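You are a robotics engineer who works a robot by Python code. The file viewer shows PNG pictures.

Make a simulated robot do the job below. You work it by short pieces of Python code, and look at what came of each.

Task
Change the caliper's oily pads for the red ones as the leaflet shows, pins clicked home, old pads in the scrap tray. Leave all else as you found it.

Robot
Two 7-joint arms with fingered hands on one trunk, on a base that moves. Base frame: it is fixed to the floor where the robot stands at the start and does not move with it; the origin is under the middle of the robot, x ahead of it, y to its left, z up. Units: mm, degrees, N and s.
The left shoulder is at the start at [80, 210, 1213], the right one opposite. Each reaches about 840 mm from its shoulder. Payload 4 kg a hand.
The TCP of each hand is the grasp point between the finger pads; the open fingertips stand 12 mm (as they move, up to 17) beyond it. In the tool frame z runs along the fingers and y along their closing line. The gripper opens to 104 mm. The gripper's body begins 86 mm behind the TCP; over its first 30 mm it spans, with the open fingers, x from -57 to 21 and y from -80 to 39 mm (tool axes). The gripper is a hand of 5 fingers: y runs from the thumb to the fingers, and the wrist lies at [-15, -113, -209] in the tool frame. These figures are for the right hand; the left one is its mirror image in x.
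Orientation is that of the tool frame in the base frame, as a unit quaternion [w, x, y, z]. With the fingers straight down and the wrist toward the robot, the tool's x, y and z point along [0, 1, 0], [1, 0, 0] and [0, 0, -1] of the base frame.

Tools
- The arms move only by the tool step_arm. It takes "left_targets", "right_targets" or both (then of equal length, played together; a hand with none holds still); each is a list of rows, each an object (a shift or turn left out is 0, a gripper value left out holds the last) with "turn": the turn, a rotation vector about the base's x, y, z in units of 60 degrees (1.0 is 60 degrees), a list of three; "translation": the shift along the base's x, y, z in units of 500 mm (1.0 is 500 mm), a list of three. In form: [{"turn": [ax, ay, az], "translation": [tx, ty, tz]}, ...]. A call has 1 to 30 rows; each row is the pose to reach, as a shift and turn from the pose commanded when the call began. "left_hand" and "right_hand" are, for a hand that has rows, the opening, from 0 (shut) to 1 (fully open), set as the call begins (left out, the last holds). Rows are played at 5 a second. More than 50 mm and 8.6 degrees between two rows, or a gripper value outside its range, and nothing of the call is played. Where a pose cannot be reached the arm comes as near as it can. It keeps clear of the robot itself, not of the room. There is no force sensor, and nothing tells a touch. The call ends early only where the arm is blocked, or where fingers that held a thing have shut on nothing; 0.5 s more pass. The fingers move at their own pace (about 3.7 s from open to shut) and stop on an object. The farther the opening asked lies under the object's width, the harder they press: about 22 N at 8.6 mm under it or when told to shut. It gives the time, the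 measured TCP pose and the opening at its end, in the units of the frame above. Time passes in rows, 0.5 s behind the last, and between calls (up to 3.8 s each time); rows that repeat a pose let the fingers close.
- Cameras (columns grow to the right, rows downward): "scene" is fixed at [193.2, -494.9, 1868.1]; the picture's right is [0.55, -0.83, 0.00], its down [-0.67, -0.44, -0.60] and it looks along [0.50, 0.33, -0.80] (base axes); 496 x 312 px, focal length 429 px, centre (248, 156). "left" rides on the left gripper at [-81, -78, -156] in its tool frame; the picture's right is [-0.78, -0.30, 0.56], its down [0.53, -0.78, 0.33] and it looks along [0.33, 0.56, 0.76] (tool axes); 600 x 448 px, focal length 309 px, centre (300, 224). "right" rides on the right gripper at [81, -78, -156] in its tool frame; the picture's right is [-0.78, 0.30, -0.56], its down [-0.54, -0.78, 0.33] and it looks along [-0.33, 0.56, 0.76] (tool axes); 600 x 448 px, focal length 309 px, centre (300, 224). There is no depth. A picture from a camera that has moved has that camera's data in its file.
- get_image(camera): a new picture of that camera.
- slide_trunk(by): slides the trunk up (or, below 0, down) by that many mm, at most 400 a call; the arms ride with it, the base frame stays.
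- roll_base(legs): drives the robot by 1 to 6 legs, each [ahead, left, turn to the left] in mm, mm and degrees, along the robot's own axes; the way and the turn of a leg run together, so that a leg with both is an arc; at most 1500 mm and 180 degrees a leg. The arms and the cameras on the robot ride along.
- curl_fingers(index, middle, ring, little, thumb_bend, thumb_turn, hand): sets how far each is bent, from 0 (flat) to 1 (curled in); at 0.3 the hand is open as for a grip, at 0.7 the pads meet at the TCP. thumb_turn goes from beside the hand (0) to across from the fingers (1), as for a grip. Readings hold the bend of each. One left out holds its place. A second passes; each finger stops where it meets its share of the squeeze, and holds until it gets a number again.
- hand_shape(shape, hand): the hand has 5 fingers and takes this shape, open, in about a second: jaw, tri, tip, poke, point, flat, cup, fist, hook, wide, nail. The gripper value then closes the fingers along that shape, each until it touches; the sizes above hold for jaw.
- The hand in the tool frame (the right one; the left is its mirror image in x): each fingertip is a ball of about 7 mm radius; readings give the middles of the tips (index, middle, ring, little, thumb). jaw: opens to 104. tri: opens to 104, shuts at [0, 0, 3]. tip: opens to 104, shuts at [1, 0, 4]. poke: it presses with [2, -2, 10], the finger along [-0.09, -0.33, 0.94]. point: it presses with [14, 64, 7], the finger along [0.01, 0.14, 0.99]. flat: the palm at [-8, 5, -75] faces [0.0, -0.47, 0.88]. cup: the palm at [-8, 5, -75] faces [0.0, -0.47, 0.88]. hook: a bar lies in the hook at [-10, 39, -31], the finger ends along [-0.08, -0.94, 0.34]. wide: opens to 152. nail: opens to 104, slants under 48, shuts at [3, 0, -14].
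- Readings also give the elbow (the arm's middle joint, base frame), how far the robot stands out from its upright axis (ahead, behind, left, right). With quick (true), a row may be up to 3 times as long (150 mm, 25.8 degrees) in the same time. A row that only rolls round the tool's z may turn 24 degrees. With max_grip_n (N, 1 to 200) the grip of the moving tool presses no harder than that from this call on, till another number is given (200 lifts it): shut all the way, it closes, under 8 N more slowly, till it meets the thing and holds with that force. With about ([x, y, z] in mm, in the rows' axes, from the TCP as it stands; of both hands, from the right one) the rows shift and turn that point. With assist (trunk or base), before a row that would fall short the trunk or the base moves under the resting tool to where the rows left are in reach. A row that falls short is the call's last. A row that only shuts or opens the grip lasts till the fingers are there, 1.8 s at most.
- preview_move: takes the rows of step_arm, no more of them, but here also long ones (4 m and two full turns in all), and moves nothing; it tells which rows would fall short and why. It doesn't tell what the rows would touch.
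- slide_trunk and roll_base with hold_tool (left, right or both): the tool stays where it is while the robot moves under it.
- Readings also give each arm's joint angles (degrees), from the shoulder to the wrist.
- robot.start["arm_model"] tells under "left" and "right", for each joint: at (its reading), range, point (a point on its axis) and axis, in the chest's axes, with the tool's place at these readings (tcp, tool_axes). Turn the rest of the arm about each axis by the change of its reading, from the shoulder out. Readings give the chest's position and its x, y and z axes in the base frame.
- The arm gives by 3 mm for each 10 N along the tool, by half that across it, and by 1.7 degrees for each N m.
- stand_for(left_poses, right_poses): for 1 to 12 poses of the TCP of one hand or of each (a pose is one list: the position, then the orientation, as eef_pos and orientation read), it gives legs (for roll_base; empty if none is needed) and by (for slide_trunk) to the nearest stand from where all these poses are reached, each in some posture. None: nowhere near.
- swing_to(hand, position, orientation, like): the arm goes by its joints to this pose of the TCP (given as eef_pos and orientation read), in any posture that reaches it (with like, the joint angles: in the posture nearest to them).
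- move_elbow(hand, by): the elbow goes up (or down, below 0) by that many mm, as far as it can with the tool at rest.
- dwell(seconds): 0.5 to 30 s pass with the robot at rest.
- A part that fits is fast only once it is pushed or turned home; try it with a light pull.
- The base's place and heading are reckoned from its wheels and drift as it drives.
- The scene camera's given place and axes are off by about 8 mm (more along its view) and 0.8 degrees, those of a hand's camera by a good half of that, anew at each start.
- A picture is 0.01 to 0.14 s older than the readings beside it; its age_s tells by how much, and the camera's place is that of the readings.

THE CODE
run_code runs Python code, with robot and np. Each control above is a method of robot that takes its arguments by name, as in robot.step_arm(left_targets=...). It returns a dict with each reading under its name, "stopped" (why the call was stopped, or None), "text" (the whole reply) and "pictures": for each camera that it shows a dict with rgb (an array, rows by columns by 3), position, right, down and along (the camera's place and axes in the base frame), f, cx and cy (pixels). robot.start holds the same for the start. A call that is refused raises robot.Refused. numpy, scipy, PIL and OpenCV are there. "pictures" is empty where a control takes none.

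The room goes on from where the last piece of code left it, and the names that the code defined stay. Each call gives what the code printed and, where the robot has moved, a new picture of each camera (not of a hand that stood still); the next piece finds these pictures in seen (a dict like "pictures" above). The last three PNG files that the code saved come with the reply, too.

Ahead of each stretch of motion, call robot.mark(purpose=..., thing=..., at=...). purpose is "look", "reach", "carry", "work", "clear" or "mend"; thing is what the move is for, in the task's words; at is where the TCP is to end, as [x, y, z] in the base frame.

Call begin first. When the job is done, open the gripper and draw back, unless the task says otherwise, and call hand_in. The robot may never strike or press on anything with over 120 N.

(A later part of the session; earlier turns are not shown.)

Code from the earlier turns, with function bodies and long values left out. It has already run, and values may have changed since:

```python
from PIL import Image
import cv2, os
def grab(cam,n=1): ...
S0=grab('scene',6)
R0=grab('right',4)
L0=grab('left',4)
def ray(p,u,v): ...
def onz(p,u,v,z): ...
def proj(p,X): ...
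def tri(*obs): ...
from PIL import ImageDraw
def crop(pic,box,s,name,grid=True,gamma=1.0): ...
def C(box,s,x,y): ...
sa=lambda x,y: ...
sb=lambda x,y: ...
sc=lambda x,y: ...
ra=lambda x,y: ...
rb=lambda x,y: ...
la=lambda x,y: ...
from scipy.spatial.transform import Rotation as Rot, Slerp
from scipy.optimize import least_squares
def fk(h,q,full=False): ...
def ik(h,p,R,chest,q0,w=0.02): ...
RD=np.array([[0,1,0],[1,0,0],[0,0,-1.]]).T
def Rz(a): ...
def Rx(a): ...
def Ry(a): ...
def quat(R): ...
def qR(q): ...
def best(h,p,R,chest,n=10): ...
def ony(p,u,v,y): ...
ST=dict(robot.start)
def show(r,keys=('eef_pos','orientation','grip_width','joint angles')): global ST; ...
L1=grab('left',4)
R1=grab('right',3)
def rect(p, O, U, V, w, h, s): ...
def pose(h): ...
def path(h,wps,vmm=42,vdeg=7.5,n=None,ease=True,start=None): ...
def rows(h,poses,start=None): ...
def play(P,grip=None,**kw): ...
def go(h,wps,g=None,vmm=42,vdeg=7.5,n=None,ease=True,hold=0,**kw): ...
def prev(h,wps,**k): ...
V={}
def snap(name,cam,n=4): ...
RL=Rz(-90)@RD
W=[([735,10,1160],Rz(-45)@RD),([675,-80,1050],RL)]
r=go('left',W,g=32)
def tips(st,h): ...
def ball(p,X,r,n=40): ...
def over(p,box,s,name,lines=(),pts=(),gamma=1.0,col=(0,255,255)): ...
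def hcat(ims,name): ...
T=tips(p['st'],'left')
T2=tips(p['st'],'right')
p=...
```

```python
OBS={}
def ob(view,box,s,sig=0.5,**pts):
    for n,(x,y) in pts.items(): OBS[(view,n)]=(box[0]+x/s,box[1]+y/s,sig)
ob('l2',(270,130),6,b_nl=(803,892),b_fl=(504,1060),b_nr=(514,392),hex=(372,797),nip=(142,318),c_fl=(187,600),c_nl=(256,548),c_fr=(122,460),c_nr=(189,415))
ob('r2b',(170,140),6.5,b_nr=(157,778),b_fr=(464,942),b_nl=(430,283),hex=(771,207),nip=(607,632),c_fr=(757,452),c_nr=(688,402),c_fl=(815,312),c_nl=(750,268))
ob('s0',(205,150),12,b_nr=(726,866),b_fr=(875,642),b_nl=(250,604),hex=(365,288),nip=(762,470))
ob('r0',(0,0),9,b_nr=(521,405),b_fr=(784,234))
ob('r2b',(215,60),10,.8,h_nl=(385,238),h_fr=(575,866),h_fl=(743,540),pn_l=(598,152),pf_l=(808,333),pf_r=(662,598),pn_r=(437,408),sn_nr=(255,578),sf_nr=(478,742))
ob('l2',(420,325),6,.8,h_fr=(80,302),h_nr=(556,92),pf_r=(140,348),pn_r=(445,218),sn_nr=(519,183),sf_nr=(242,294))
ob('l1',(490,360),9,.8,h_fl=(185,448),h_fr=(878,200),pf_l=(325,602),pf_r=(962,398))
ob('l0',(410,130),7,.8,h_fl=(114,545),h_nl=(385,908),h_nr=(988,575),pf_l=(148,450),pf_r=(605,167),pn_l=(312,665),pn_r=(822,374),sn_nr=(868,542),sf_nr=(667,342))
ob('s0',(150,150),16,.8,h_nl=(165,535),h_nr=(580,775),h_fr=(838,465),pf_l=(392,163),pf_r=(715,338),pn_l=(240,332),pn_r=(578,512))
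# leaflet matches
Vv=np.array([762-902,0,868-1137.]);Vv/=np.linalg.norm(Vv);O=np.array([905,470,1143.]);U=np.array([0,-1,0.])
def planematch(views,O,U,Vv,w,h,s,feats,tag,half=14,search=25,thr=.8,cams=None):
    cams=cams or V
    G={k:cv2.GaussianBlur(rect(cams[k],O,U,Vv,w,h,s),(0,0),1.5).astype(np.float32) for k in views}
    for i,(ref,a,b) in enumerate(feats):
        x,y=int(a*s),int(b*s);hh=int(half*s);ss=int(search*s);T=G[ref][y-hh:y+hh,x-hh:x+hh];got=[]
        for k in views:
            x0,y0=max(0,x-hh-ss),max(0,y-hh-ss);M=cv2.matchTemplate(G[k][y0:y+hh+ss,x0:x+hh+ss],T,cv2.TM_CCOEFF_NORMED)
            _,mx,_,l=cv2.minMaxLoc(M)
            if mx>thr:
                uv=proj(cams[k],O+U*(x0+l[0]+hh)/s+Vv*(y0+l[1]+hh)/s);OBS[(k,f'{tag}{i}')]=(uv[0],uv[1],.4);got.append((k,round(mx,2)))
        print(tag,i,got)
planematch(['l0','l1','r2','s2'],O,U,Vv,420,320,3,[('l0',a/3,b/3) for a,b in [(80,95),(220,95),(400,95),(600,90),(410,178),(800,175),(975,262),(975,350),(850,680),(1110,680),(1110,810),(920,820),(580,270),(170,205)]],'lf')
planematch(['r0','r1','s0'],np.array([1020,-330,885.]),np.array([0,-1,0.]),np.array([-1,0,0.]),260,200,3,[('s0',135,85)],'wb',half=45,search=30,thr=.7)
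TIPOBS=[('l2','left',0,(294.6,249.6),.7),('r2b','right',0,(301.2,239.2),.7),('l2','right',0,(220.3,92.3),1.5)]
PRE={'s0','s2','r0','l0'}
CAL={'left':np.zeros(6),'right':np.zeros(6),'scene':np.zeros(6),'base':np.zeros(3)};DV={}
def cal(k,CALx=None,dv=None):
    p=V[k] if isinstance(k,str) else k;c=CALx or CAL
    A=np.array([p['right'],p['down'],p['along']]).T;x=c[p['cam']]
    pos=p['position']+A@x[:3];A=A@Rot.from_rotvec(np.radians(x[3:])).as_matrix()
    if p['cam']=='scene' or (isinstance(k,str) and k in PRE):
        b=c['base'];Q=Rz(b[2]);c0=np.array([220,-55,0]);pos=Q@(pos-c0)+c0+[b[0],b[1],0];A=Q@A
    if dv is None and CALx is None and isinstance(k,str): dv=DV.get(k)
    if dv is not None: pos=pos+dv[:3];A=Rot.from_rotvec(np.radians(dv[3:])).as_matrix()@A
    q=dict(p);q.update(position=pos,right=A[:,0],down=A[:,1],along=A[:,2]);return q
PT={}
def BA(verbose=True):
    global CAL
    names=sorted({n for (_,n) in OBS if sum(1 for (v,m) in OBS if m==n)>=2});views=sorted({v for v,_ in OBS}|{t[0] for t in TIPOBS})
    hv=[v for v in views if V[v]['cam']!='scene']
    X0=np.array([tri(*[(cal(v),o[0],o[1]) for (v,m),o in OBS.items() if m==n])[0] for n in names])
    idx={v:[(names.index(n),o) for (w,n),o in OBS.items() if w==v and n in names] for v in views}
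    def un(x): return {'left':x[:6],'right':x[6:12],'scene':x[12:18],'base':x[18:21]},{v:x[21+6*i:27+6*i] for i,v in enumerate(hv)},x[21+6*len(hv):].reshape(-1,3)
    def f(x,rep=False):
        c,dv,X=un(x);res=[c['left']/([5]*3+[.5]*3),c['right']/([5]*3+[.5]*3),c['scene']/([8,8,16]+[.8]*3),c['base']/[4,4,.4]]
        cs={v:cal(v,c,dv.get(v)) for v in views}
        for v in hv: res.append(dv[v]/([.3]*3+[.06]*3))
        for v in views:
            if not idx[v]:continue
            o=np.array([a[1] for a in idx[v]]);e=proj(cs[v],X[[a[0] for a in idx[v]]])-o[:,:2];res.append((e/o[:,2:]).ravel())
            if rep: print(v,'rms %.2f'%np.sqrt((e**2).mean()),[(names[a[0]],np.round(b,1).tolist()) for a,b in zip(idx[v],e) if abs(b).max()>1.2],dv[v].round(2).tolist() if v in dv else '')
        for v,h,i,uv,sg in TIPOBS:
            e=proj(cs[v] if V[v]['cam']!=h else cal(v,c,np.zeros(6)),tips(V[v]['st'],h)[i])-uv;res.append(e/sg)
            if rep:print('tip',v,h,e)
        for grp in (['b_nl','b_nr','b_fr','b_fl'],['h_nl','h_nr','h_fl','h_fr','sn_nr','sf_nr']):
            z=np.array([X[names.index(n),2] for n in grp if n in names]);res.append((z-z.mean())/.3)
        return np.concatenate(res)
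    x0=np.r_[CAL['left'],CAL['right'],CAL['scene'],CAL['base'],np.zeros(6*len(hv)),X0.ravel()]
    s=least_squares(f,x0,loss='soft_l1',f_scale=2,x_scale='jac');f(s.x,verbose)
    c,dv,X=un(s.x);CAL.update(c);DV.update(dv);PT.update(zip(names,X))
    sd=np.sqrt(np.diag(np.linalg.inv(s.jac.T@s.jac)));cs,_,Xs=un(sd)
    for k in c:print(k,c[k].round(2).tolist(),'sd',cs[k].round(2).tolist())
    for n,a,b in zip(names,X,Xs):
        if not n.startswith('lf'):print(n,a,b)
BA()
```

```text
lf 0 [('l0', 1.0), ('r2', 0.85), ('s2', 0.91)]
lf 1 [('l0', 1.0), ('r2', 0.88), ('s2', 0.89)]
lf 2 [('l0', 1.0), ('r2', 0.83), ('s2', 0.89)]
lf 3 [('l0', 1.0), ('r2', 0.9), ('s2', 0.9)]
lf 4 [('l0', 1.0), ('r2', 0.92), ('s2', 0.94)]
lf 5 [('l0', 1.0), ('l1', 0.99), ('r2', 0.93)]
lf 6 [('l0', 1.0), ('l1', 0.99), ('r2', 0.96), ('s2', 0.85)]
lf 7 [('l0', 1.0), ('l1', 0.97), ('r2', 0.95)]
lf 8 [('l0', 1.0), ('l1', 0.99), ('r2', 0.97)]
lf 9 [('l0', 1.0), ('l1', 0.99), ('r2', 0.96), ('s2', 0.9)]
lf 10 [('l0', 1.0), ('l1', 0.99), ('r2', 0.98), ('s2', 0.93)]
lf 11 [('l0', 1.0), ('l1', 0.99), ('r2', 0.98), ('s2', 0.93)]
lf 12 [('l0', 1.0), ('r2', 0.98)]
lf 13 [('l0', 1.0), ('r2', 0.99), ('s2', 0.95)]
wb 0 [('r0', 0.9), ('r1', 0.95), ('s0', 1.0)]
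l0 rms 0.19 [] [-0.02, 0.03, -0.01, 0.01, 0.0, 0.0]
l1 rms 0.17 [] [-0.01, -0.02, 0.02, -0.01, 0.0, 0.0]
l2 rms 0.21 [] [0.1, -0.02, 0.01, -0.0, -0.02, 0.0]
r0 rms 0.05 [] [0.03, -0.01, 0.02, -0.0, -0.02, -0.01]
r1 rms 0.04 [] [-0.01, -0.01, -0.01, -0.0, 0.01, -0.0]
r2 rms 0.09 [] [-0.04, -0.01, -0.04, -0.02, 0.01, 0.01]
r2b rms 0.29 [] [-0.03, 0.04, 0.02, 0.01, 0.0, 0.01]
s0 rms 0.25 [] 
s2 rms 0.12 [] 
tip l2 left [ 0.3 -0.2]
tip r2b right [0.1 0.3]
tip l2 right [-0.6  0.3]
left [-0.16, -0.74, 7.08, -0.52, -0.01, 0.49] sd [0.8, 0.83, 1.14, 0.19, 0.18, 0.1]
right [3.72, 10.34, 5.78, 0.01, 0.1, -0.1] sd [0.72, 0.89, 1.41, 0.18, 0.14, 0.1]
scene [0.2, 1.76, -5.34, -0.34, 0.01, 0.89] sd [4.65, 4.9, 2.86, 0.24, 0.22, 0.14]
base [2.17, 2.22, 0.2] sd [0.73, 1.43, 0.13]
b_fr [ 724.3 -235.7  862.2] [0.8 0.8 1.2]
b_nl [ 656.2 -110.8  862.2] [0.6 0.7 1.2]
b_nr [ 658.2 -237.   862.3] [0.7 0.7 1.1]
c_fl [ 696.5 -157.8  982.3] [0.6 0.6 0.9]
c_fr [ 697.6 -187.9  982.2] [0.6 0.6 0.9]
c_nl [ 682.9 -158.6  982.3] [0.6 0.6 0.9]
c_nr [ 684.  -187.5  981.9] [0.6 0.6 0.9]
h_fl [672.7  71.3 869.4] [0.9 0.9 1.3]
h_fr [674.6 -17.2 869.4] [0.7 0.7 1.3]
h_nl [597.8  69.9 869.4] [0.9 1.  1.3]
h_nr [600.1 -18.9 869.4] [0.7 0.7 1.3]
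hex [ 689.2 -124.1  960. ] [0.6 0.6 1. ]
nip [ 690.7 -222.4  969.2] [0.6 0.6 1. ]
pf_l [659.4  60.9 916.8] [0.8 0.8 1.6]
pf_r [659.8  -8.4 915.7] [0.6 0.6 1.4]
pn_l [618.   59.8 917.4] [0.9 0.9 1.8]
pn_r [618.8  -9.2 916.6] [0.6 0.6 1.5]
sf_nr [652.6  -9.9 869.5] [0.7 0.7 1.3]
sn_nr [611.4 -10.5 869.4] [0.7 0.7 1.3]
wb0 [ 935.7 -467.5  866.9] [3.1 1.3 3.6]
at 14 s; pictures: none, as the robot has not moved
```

```python
K={'c':np.array([690.0,-173.2,0]),'yaw':0.85}
def KW(P): return np.array(P,float)@Rz(K['yaw']).T+K['c']
def KL(P): return (np.array(P,float)-K['c'])@Rz(K['yaw'])
def octo(x0,x1,y,z,af,roll=0,n=8):
    t=np.radians(np.arange(n+1)*360/n+180/n+roll);r=af/2/np.cos(np.pi/n)
    a=np.c_[np.full(n+1,x0),y+r*np.cos(t),z+r*np.sin(t)];b=a.copy();b[:,0]=x1
    return [a,b]+([np.array([a[i],b[i]]) for i in range(n)] if n<=8 else [])
def boxl(x0,x1,y0,y1,z0,z1):
    f=lambda z:np.array([[x0,y0,z],[x1,y0,z],[x1,y1,z],[x0,y1,z],[x0,y0,z]],float)
    return [f(z0),f(z1)]+[np.array([f(z0)[i],f(z1)[i]]) for i in range(4)]
def blueness(p):
    a=p['rgb'].astype(float);return (a[...,2]-a[...,0])
from scipy.ndimage import map_coordinates,label
from scipy.spatial import ConvexHull
def contour(F,thr,seed,up=8,rad=30):
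    u0,v0=max(0,int(seed[0])-rad),max(0,int(seed[1])-rad)
    G=cv2.resize(F[v0:v0+2*rad,u0:u0+2*rad].astype(np.float32),None,fx=up,fy=up,interpolation=cv2.INTER_CUBIC)
    lab,_=label(G>thr);l=lab[int((seed[1]-v0)*up),int((seed[0]-u0)*up)];assert l>0
    c=max(cv2.findContours((lab==l).astype(np.uint8),cv2.RETR_EXTERNAL,cv2.CHAIN_APPROX_NONE)[0],key=len)[:,0]
    return (c[::4]+.5)/up+[u0,v0]
def hulld(uv,c):
    e=ConvexHull(uv).equations;return (c@e[:,:2].T+e[:,2]).max(1)
cl,cr=cal('l2'),cal('r2b')
CT={('l',1):contour(blueness(cl),5,(350,218)),('l',-1):contour(blueness(cl),5,(331,182)),('r',1):contour(blueness(cr),5,(257,168)),('r',-1):contour(blueness(cr),5,(241,200))}
def f(x):
    out=[]
    for (c,sg),ct in CT.items():
        P=np.vstack(octo(x[0],x[1],x[2]+sg*x[3],x[4],x[5])[:2]);out.append(hulld(proj(cl if c=='l' else cr,KW(P)),ct))
    return np.concatenate(out)
s=least_squares(f,[-45,-27,0,23,968,12]);print(s.x,np.sqrt((s.fun**2).mean()));hx=s.x
def model(zp=hx[4],zt=957,ztop=975):
    L=[]
    for sg in (1,-1):
        L+=octo(hx[0],hx[1],hx[2]+sg*hx[3],zp,hx[5])
        L+=[np.array([[-9,sg*23,zp],[9,sg*23,zp]])]
        L+=boxl(sg*9,sg*13,-35,35,zt,ztop)
    return [KW(a) for a in L]
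over(cl,(275,165,375,290),9,'a.png',model(),gamma=.7);over(cr,(220,150,315,270),9,'b.png',model(),gamma=.7)
```

```text
[-44.7 -26.   -0.4  23.4 963.8  13.7] 0.5035525624501019
at 14 s; pictures: a.png, b.png
```

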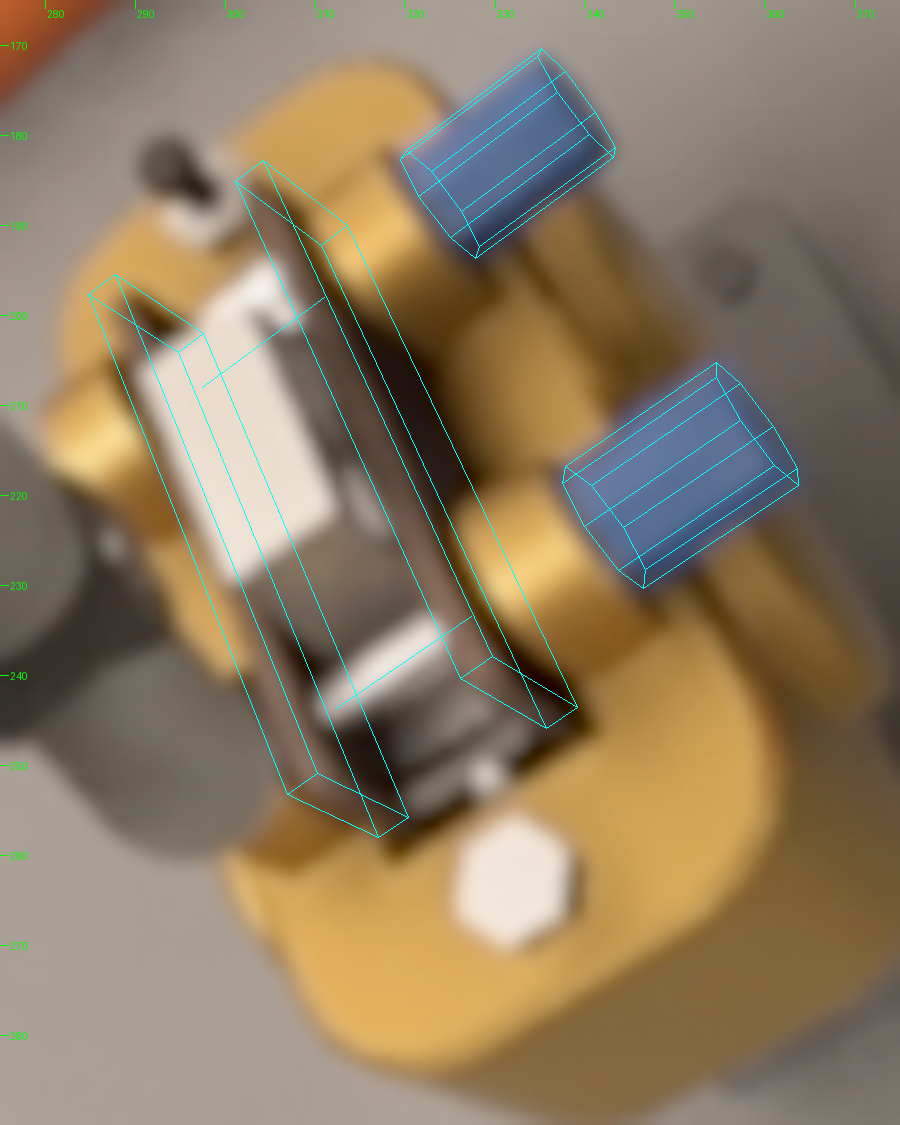

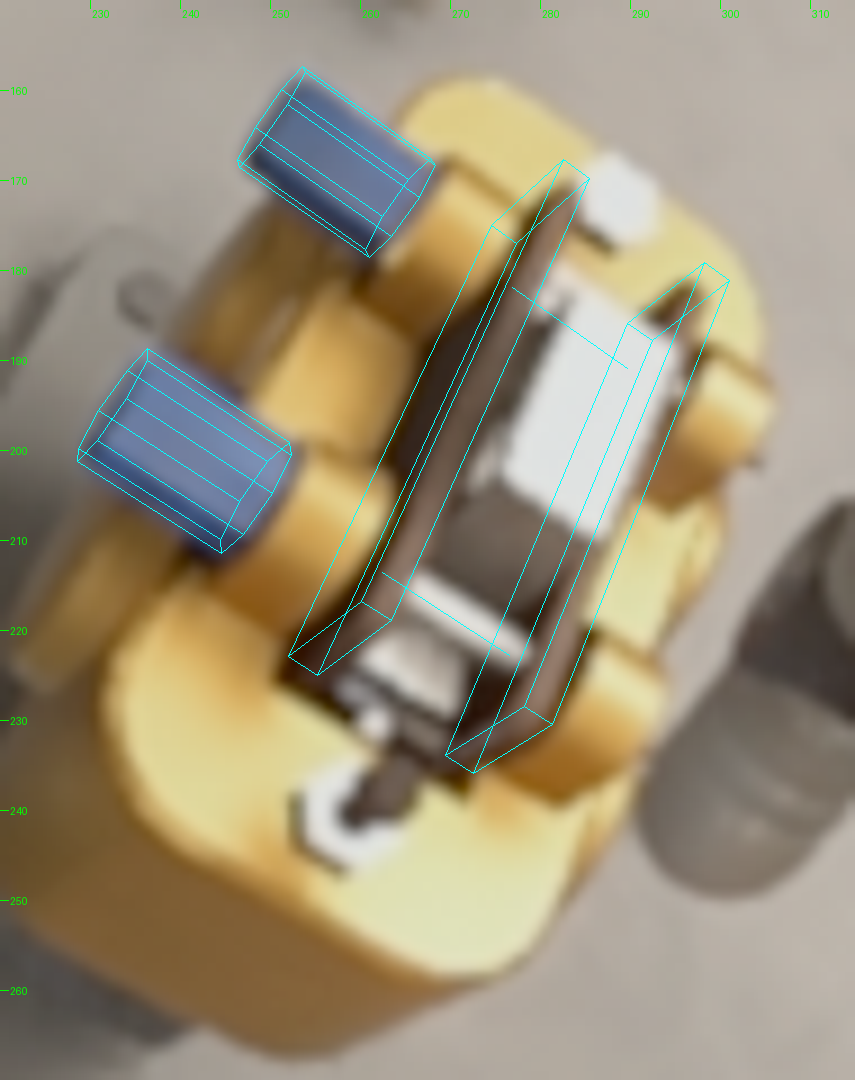

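```python
K.update(c=np.array([690.0,-173.5,0]),yaw=0.9)
RRk=Rz(90+K['yaw'])@RD;RLk=Rz(-90+K['yaw'])@RD;RDk=Rz(K['yaw'])@RD
CMD={h:pose(h) for h in ('left','right')}
G=KW([-36.5,-23,968])
robot.mark(purpose='reach',thing='right pin',at=G.tolist())
r=go('right',[(G+[0,-8,45],RRk),(G,RRk,18)],g=26)
snap('r3','right');snap('l3','left')
def model(zp=964,zt=954,ztop=971.5,heads=(1,-1)):
    L=[]
    for sg in (1,-1):
        if sg in heads:L+=octo(-44.3,-26.3,sg*23,zp,12.5)[:2]
        L+=boxl(sg*9.5,sg*13.5,-35,35,zt,ztop)[1:2]
    return [KW(a) for a in L]
def tipl(c,h,st=None): T=tips(st or c['st'],h);return [ball(c,T[i],7) for i in (0,4)]
def look(k,X,half,s,name=None,lines=(),pts=(),gamma=.7):
    c=cal(k);u,v=proj(c,X);hw,hh=(half,half) if np.isscalar(half) else half
    box=(int(u-hw),int(v-hh),int(u-hw)+2*hw,int(v-hh)+2*hh);print(k,'box',box[:2],'s',s)
    return over(c,box,s,name,lines,pts,gamma)
look('r3',KW([-20,-5,964]),75,7,'a.png',model()+tipl(cal('r3'),'right'));look('l3',KW([-20,-10,964]),60,8,'b.png',model()+tipl(cal('l3'),'right'))
print(KL(tips(ST,'right')[[0,4]]))
```

```text
t 15.6 stopped None
  left eef_pos=[676.1, -79.8, 1051.6] orientation=[0.002, 1.0, 0.001, -0.001] grip_width=30.4 joint angles=[-10.6, 34.3, -10.3, 84.2, 41.3, -100.0, -56.3]
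  right eef_pos=[655.3, -195.4, 967.7] orientation=[0.001, -0.01, 1.0, 0.0] grip_width=24.2 joint angles=[54.6, 41.0, -75.7, 85.5, 74.4, -82.5, -70.1]
    right meas-cmd [ 1.4  1.7 -0.3] [0.0, -0.11, 0.25]
r3 box (240, 180) s 7
l3 box (262, 141) s 8
[[-36.3  -1.6 963.2]
 [-35.2 -42.5 964.7]]
at 16 s; pictures: scene, right, a.png, b.png
```

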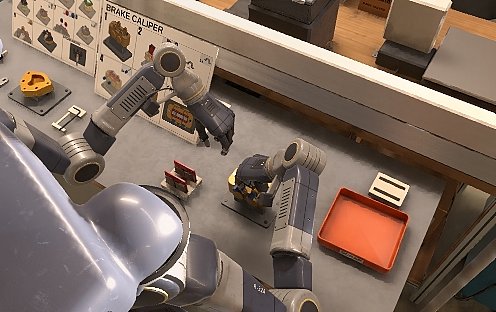

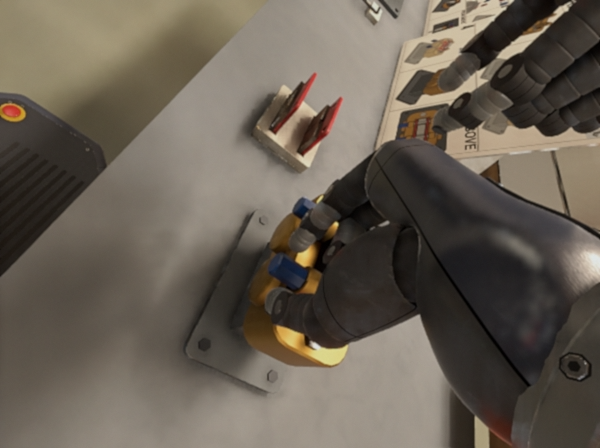

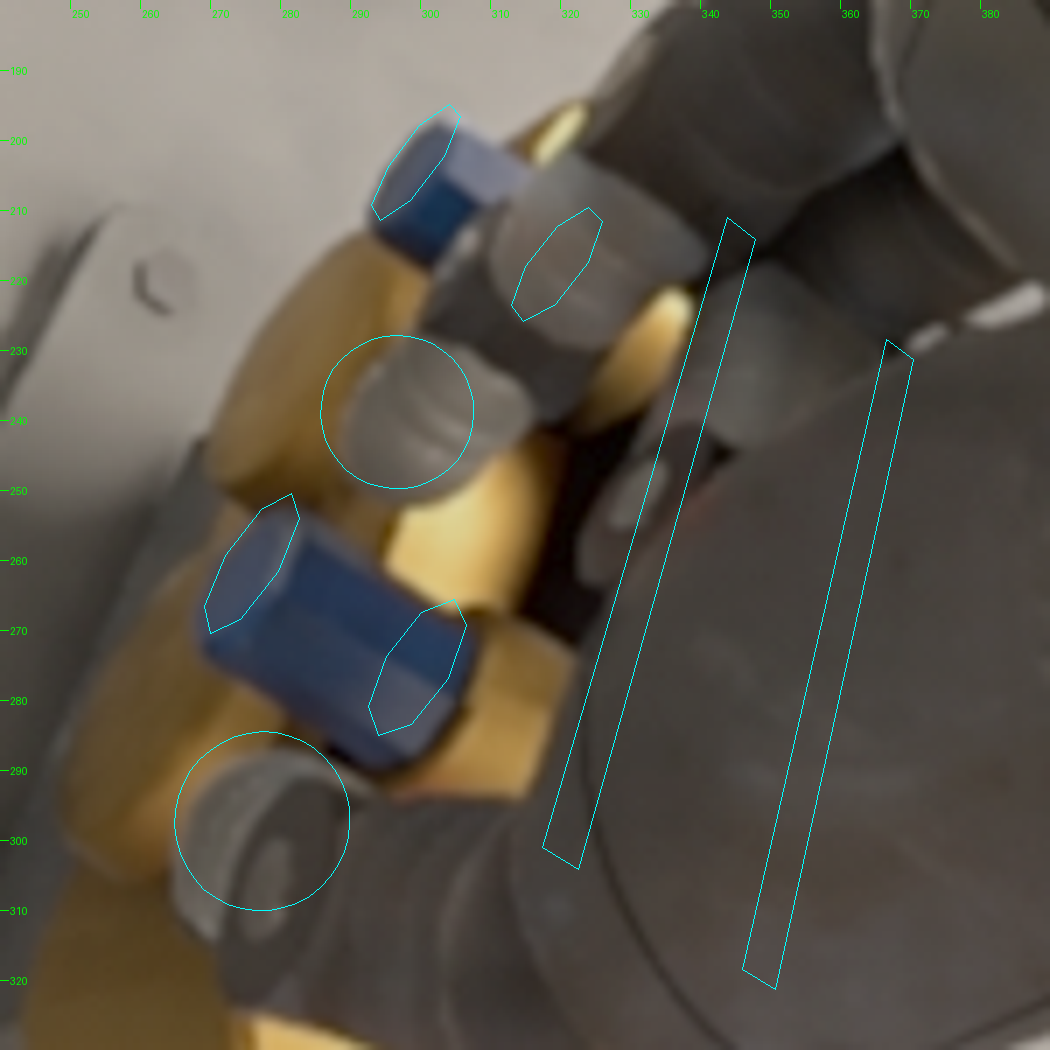

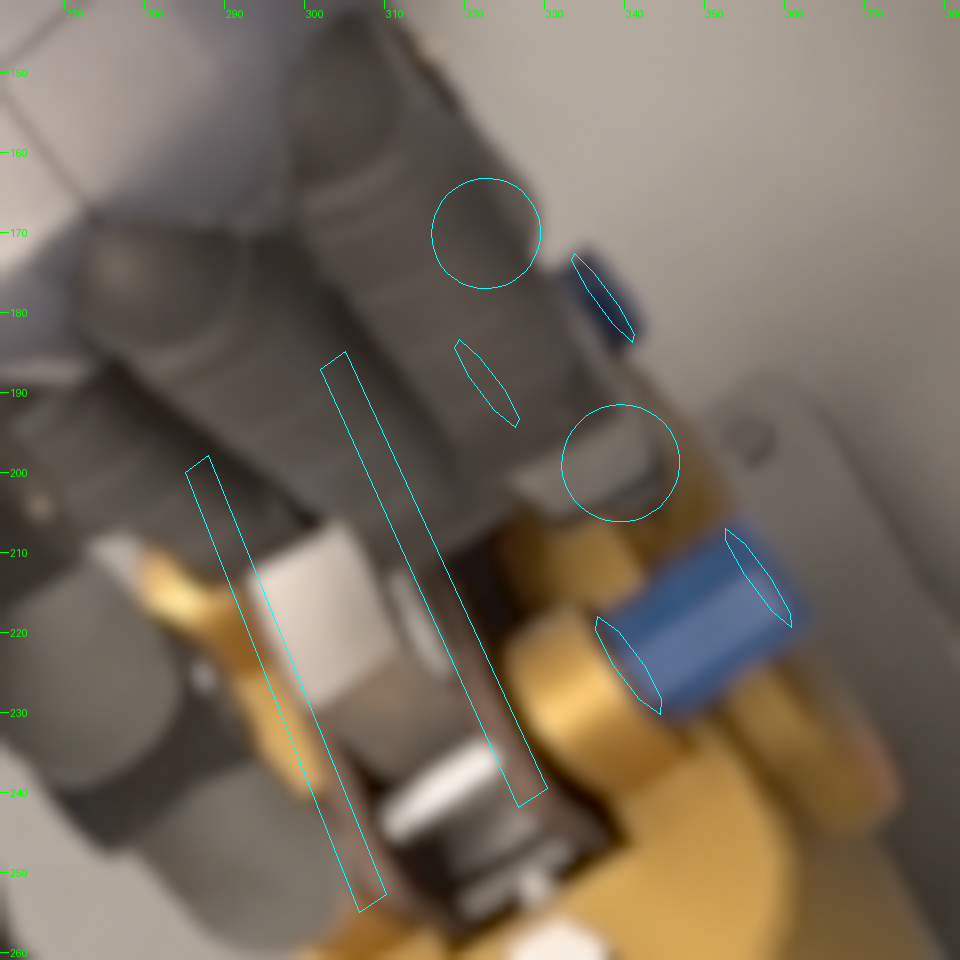

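```python
def autoloc(k,ref,names,half=7,search=5,thr=.6,s=4,verbose=True):
    # match patches about known points, rectified on the level plane through each point
    c=cal(k);cr_=cal(ref);out=[]
    for n in names:
        X=PT[n];U=np.array([0,-1,0.]);W=np.array([-1,0,0.]);H=half+search
        if (ref,n) in OBS: Xr=onz(cr_,*OBS[(ref,n)][:2],X[2])
        else: Xr=X
        T=rect(cr_,Xr-half*(U+W),U,W,2*half,2*half,s).astype(np.float32);G=rect(c,X-H*(U+W),U,W,2*H,2*H,s).astype(np.float32)
        _,mx,_,l=cv2.minMaxLoc(cv2.matchTemplate(G,T,cv2.TM_CCOEFF_NORMED))
        d=U*(l[0]/s-search)+W*(l[1]/s-search)
        if mx>thr: uv=proj(c,X+d);OBS[(k,n)]=(uv[0],uv[1],.5)
        out.append((n,round(mx,2),d[:2].tolist()))
    if verbose:print(k,out)
def patches(k,names,name,half=10,s=12,gamma=.7):
    c=cal(k);ims=[];B={}
    for n in names:
        u,v=proj(c,PT[n]);box=(int(u)-half,int(v)-half,int(u)+half,int(v)+half);B[n]=box
        im=crop(c,box,s,'/tmp/_t.jpg',grid=False,gamma=gamma);d=ImageDraw.Draw(im);d.text((3,3),n,fill=(0,255,0))
        x,y=(np.array([u,v])-box[:2])*s;d.line([(x-3,y),(x+3,y)],fill=(255,0,255));d.line([(x,y-3),(x,y+3)],fill=(255,0,255));ims.append(im)
    hcat(ims,name);return B
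autoloc('r3','r2b',['b_nr','b_fr','b_nl','h_fr','h_nl','sn_nr','sf_nr','pf_l','pn_l'],thr=.75)
autoloc('l3','l2',['b_nr','b_fl','b_nl','hex','h_fr','h_nr','sn_nr','sf_nr','c_fl','c_nl'],thr=.8)
autoloc('r2','r2b',['b_nr','b_fr','b_nl','h_fr','hex','c_fr','c_nr','pf_l','pn_l'],thr=.8)
patches('r3',['b_nr','b_fr','b_nl','h_fr','pf_l'],'a.png')
crop(V['r3'],(255,185,335,300),10,'b.png',gamma=.5)
```

```text
r3 [('b_nr', 0.94, [0.0, -1.25]), ('b_fr', 0.88, [0.0, -1.25]), ('b_nl', 0.54, [-0.75, -2.25]), ('h_fr', 0.99, [0.5, -2.0]), ('h_nl', 0.99, [1.5, -1.5]), ('sn_nr', 0.98, [1.0, -2.25]), ('sf_nr', 0.99, [0.5, -1.25]), ('pf_l', 0.97, [0.0, -3.0]), ('pn_l', 0.99, [0.25, -3.0])]
Traceback (most recent call last):
  File "code16", line 23, in <module>
    autoloc('l3','l2',['b_nr','b_fl','b_nl','hex','h_fr','h_nr','sn_nr','sf_nr','c_fl','c_nl'],thr=.8)
    ~~~~~~~^^^^^^^^^^^^^^^^^^^^^^^^^^^^^^^^^^^^^^^^^^^^^^^^^^^^^^^^^^^^^^^^^^^^^^^^^^^^^^^^^^^^^^^^^^^
  File "code16", line 6, in autoloc
    X=PT[n];U=np.array([0,-1,0.]);W=np.array([-1,0,0.]);H=half+search
      ~~^^^
KeyError: 'b_fl'
at 16 s; pictures: none, as the robot has not moved
```

```python
PT['b_fl']=onz(cal('l2'),*OBS[('l2','b_fl')][:2],862.2)
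autoloc('l3','l2',['b_nr','b_fl','b_nl','hex','h_fr','h_nr','sn_nr','sf_nr','c_fl','c_nl'],thr=.8)
autoloc('r2','r2b',['b_nr','b_fr','b_nl','h_fr','hex','c_fr','c_nr','pf_l','pn_l'],thr=.8)
def BA(verbose=True,pts=True):
    global CAL
    names=sorted({n for (_,n) in OBS if sum(1 for (v,m) in OBS if m==n)>=2});views=sorted({v for v,_ in OBS}|{t[0] for t in TIPOBS})
    hv=[v for v in views if V[v]['cam']!='scene']
    X0=np.array([PT[n] if n in PT else tri(*[(cal(v),o[0],o[1]) for (v,m),o in OBS.items() if m==n])[0] for n in names])
    idx={v:[(names.index(n),o) for (w,n),o in OBS.items() if w==v and n in names] for v in views}
    def un(x): return {'left':x[:6],'right':x[6:12],'scene':x[12:18],'base':x[18:21]},{v:x[21+6*i:27+6*i] for i,v in enumerate(hv)},x[21+6*len(hv):].reshape(-1,3)
    def f(x,rep=False):
        c,dv,X=un(x);res=[c['left']/([5]*3+[.5]*3),c['right']/([5]*3+[.5]*3),c['scene']/([8,8,16]+[.8]*3),c['base']/[4,4,.4]]
        cs={v:cal(v,c,dv.get(v)) for v in views}
        for v in hv: res.append(dv[v]/([.7]*3+[.13]*3))
        for v in views:
            if not idx[v]:continue
            o=np.array([a[1] for a in idx[v]]);e=proj(cs[v],X[[a[0] for a in idx[v]]])-o[:,:2];res.append((e/o[:,2:]).ravel())
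            if rep: print(v,'rms %.2f'%np.sqrt((e**2).mean()),[(names[a[0]],np.round(b,1).tolist()) for a,b in zip(idx[v],e) if abs(b).max()>1.2],dv[v].round(2).tolist() if v in dv else '')
        for v,h,i,uv,sg in TIPOBS:
            e=proj(cs[v] if V[v]['cam']!=h else cal(v,c,np.zeros(6)),tips(V[v]['st'],h)[i])-uv;res.append(e/sg)
            if rep:print('tip',v,h,e)
        for grp in (['b_nl','b_nr','b_fr','b_fl'],['h_nl','h_nr','h_fl','h_fr','sn_nr','sf_nr']):
            z=np.array([X[names.index(n),2] for n in grp if n in names]);res.append((z-z.mean())/.3)
        return np.concatenate(res)
    x0=np.r_[CAL['left'],CAL['right'],CAL['scene'],CAL['base'],np.concatenate([DV.get(v,np.zeros(6)) for v in hv]),X0.ravel()]
    s=least_squares(f,x0,loss='soft_l1',f_scale=2,x_scale='jac',max_nfev=25);f(s.x,verbose)
    c,dv,X=un(s.x);CAL.update(c);DV.update(dv);PT.update(zip(names,X))
    sd=np.sqrt(np.diag(np.linalg.inv(s.jac.T@s.jac)));cs,_,Xs=un(sd)
    for k in c:print(k,c[k].round(2).tolist(),'sd',cs[k].round(2).tolist())
    for n,a,b in zip(names,X,Xs):
        if pts and not n.startswith('lf'):print(n,a,b)
TIPOBS=[('l2','left',0,(294.6,249.6),1.3),('r2b','right',0,(301.2,239.2),1.3),('l2','right',0,(220.3,92.3),2),('r3','right',0,(298.7,241.7),1.3)]
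BA()
patches('r3',['b_nr','b_fr','b_nl','h_fr','pf_l'],'a.png')
crop(V['r3'],(255,185,335,300),10,'b.png',gamma=.5)
print(ST['right_fingertips'])
```

```text
l3 [('b_nr', 0.95, [-2.0, 0.0]), ('b_fl', 0.99, [-1.75, 0.25]), ('b_nl', 0.99, [-1.75, 0.5]), ('hex', 0.99, [-1.25, 0.25]), ('h_fr', 1.0, [-1.5, 0.75]), ('h_nr', 0.99, [-1.25, 0.75]), ('sn_nr', 0.98, [-1.5, 1.0]), ('sf_nr', 1.0, [-1.75, 0.25]), ('c_fl', 0.94, [-1.75, -0.75]), ('c_nl', 0.84, [-1.25, -0.5])]
r2 [('b_nr', 1.0, [-0.25, -0.25]), ('b_fr', 0.99, [-0.25, -0.25]), ('b_nl', 0.99, [-0.25, -0.5]), ('h_fr', 0.99, [0.25, -0.5]), ('hex', 0.98, [-0.25, -0.25]), ('c_fr', 1.0, [-0.75, -0.25]), ('c_nr', 1.0, [-0.75, -0.25]), ('pf_l', 0.99, [-0.75, -1.0]), ('pn_l', 1.0, [-0.75, -1.0])]
l0 rms 0.27 [] [0.01, 0.11, -0.05, 0.0, -0.01, 0.02]
l1 rms 0.17 [] [-0.17, -0.04, 0.15, -0.02, 0.05, 0.01]
l2 rms 0.23 [] [-0.28, 0.03, 0.32, 0.04, 0.02, -0.07]
l3 rms 0.17 [] [0.51, -0.17, -0.46, -0.03, -0.08, 0.05]
r0 rms 0.04 [] [0.05, -0.04, 0.03, -0.01, -0.03, -0.01]
r1 rms 0.05 [] [-0.05, -0.09, -0.05, -0.03, 0.03, -0.02]
r2 rms 0.11 [] [0.25, -0.09, -0.01, -0.01, 0.0, -0.01]
r2b rms 0.27 [] [-0.07, 0.01, -0.06, -0.01, -0.0, -0.02]
r3 rms 0.17 [] [-0.05, 0.3, 0.21, 0.06, 0.01, 0.06]
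s0 rms 0.24 [] 
s2 rms 0.12 [] 
tip l2 left [ 0.4 -0.4]
tip r2b right [0.7 1.9]
tip l2 right [-1.3  0.5]
tip r3 right [-1.4 -1.2]
left [-0.42, -0.36, 7.74, -0.47, 0.04, 0.48] sd [1.01, 1.04, 1.42, 0.21, 0.2, 0.14]
right [3.47, 8.97, 5.8, -0.09, 0.07, -0.11] sd [0.88, 1.1, 1.42, 0.21, 0.17, 0.13]
scene [-0.74, 1.64, -4.55, -0.34, 0.05, 0.88] sd [4.85, 5.03, 3.34, 0.24, 0.24, 0.17]
base [1.48, 2.38, 0.15] sd [1.15, 1.81, 0.16]
b_fl [ 721.4 -109.8  862.2] [0.9 0.9 1.4]
b_fr [ 723.7 -235.7  862.2] [0.9 0.9 1.4]
b_nl [ 655.6 -110.8  862.1] [0.7 0.8 1.3]
b_nr [ 657.5 -236.9  862.2] [0.8 0.8 1.3]
c_fl [ 695.6 -157.9  982.6] [0.7 0.8 1.1]
c_fr [ 696.8 -187.7  982.2] [0.7 0.8 1.1]
c_nl [ 682.3 -158.5  982.6] [0.7 0.8 1.1]
c_nr [ 683.1 -187.2  982. ] [0.7 0.8 1.1]
h_fl [672.4  71.3 869. ] [1.1 1.2 1.4]
h_fr [674.3 -17.2 869. ] [0.8 0.9 1.4]
h_nl [597.9  70.  869.1] [0.9 1.2 1.4]
h_nr [600.  -18.7 869. ] [0.8 0.8 1.4]
hex [ 688.7 -124.   960.1] [0.7 0.7 1.1]
nip [ 690.  -222.2  969.3] [0.8 0.8 1.2]
pf_l [658.9  61.1 916. ] [0.9 1.  1.5]
pf_r [659.6  -8.4 915.3] [0.8 0.8 1.6]
pn_l [617.4  59.9 916.6] [0.9 1.1 1.5]
pn_r [618.5  -9.2 916.2] [0.8 0.8 1.7]
sf_nr [652.1 -10.1 869.2] [0.8 0.9 1.4]
sn_nr [611.1 -10.3 869. ] [0.7 0.8 1.4]
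wb0 [ 935.8 -467.6  865.8] [4.  1.6 4.7]
[[1.2, 19.8, 4.5], [-9.9, -3.4, -47.0], [-24.7, -7.2, -55.1], [-36.2, -8.1, -62.7], [0.3, -21.1, 3.0]]
at 16 s; pictures: a.png, b.png
```

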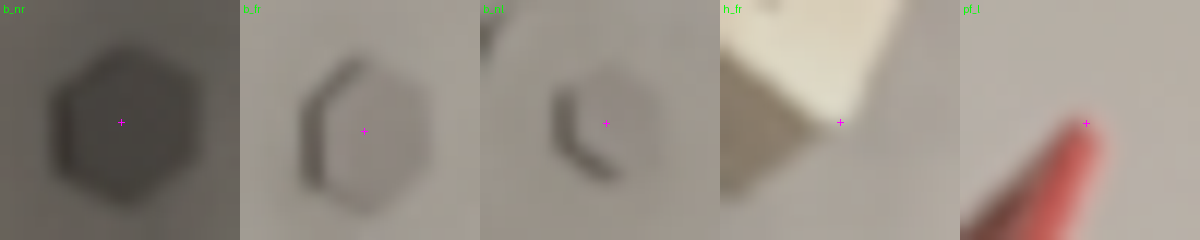

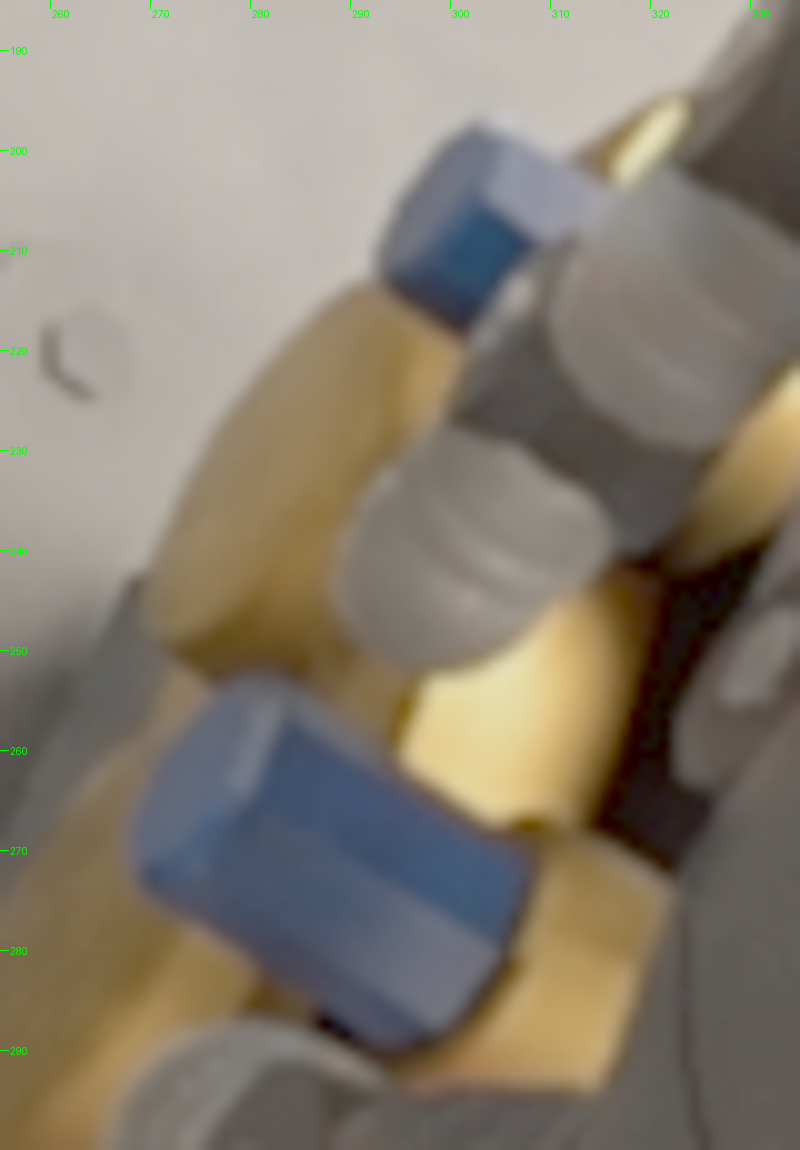

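```python
K.update(c=np.array([689.5,-173.2,0]),yaw=0.92)
cl,cr,c3=cal('l2'),cal('r2b'),cal('r3')
CT={('l',1):contour(blueness(cl),10,(350,218)),('l',-1):contour(blueness(cl),10,(331,182)),('r',1):contour(blueness(cr),10,(257,168)),('r',-1):contour(blueness(cr),10,(241,200)),('3',-1):contour(blueness(c3),-2,(287,270))}
def headpts(x0,x1,y,z,af,n=8,roll=0,ch=1): return np.vstack(octo(x0+ch,x1-ch*.5,y,z,af,roll,n)[:2]+octo(x0,x1,y,z,af-2*ch,roll,n)[:2])
ims=[]
for n,roll in ((8,0),(6,30),(6,0)):
    def f(x):
        return np.concatenate([hulld(proj({'l':cl,'r':cr,'3':c3}[c],KW(headpts(x[0],x[1],x[2]+sg*x[3],x[4],x[5],n,roll))),ct) for (c,sg),ct in CT.items()])
    s=least_squares(f,[-45,-27,0,23,964,12],loss='soft_l1',f_scale=.5);print(n,roll,s.x,np.sqrt((s.fun**2).mean()));x=s.x
    ims.append(over(c3,(260,190,315,295),8,None,[KW(a) for sg in (1,-1) for a in octo(x[0]+1,x[1]-.5,x[2]+sg*x[3],x[4],x[5],roll,n)],gamma=.5))
hcat(ims,'a.png')
print(KL(CMD['right'][0]),KL(pose('right')[0]))
```

```text
8 0 [-45.1 -25.4  -0.3  23.5 964.   13.1] 0.6421484465507215
6 30 [-44.9 -25.5  -0.2  23.6 964.   13.4] 0.7051796861519287
6 0 [-45.2 -25.2  -0.3  23.5 963.9  12.1] 0.6859567275208388
[-36.  -23.3 968. ] [-34.6 -21.6 967.7]
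at 16 s; pictures: a.png
```

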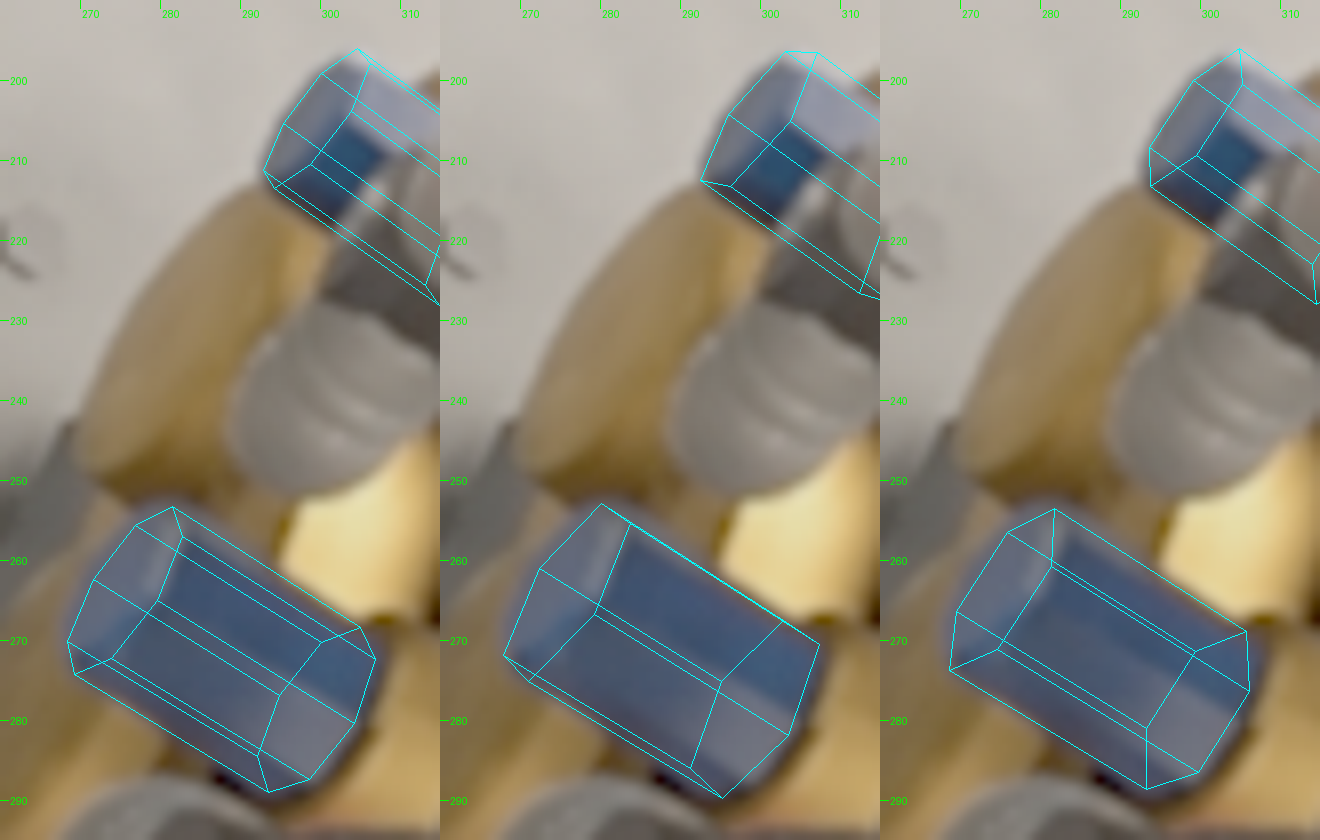

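```python
def KD(d): return Rz(K['yaw'])@np.array(d,float)
G=CMD['right'][0]+KD([-1,-1.5,0])
robot.mark(purpose='reach',thing='right pin',at=G.tolist())
r=go('right',[(G,None)],g=0,hold=4);print(r['text'])
snap('r4','right');snap('l4','left')
look('r4',KW([-30,-20,964]),50,9,'a.png',model()+tipl(cal('r4'),'right'),gamma=.5)
PIN_R_GRASP=CMD['right']
```

```text
t 17.0 stopped None
  left eef_pos=[676.0, -79.8, 1051.7] orientation=[0.002, 1.0, 0.001, -0.001] grip_width=30.4 joint angles=[-10.6, 34.3, -10.3, 84.2, 41.3, -100.0, -56.2]
  right eef_pos=[654.8, -197.2, 967.7] orientation=[0.001, -0.011, 1.0, 0.0] grip_width=7.0 joint angles=[55.2, 40.8, -75.9, 85.7, 74.2, -82.6, -70.3]
    right meas-cmd [ 1.9  1.4 -0.3] [0.0, -0.11, 0.36]
clock: 17.0
left_eef_pos: [676.0, -79.8, 1051.7]
left_orientation: [0.002, 1.0, 0.001, -0.001]
left_grip_width: 30.4
left_shape: tip
left_bend: [0.57, 0.93, 0.95, 0.96, 0.58, 1.0]
left_fingertips: [[-0.1, 23.2, 3.6], [9.0, -3.5, -47.0], [24.5, -7.7, -55.7], [37.0, -7.7, -62.7], [0.0, -23.5, 3.0]]
left_joint angles: [-10.6, 34.3, -10.3, 84.2, 41.3, -100.0, -56.2]
left_elbow: [452.0, 131.2, 1101.2]
right_eef_pos: [654.8, -197.2, 967.7]
right_orientation: [0.001, -0.011, 1.0, 0.0]
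right_grip_width: 7.0
right_shape: tip
right_bend: [0.66, 0.96, 0.98, 0.99, 0.66, 1.0]
right_fingertips: [[1.0, 11.2, 5.0], [-8.6, -3.2, -52.3], [-25.0, -7.1, -60.8], [-36.3, -7.0, -65.8], [0.0, -12.1, 3.0]]
right_joint angles: [55.2, 40.8, -75.9, 85.7, 74.2, -82.6, -70.3]
right_elbow: [396.6, -429.2, 1132.4]
right joints allow a turn about the tool's z of: [160.0, -110.0]
trunk travel left (down, up): [-738.0, 102.0]
robot x, y, heading: [221.1, -54.1, 0.1]
stands out: [519.0, 270.0, 284.0, 454.0]
chest position: [225.1, -54.3, 1362.0]
chest axes: [[1.0, 0.0039, -0.0026], [-0.0039, 1.0, 0.0007], [0.0026, -0.0007, 1.0]]
r4 box (248, 217) s 9
at 17 s; pictures: scene, right, a.png
```

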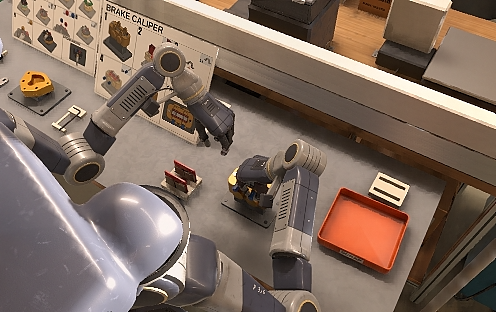

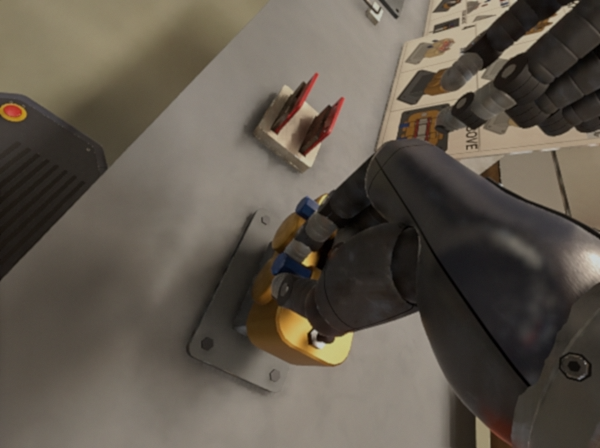

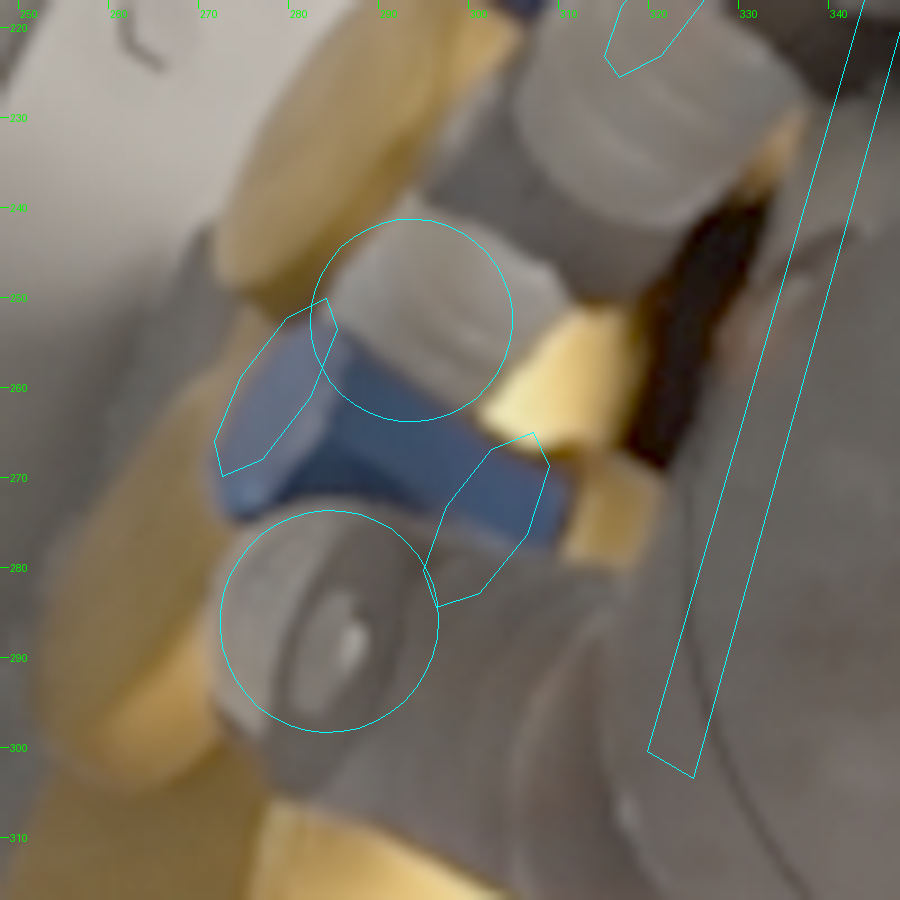

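```python
G0=PIN_R_GRASP[0]
robot.mark(purpose='work',thing='right pin',at=(G0+KD([-40,0,0])).tolist())
r=go('right',[(G0+KD([-8,0,0]),None,3),(G0+KD([-40,0,0]),None,9)]);print(r['right_fingertips'])
snap('r5','right');snap('l5','left')
look('r5',KW([-55,-20,964]),60,8,'a.png',gamma=.6);look('l5',KW([-30,-10,964]),65,8,'b.png',gamma=.7)
```

```text
t 19.1 stopped None
  left eef_pos=[675.7, -79.9, 1051.6] orientation=[0.002, 1.0, 0.001, -0.001] grip_width=30.4 joint angles=[-10.6, 34.3, -10.3, 84.0, 41.3, -99.9, -56.3]
  right eef_pos=[613.5, -199.8, 969.0] orientation=[0.001, -0.01, 1.0, 0.001] grip_width=6.2 joint angles=[65.4, 36.2, -82.2, 94.6, 70.9, -84.7, -69.0]
    right meas-cmd [ 0.6 -0.6  1. ] [0.12, -0.11, 0.25]
[[1.0, 11.2, 5.0], [-7.8, -2.2, -58.2], [-24.8, -5.4, -64.9], [-37.0, -5.3, -69.5], [0.2, -10.6, 2.4]]
r5 box (260, 220) s 8
l5 box (265, 131) s 8
at 19 s; pictures: scene, right, a.png, b.png
```

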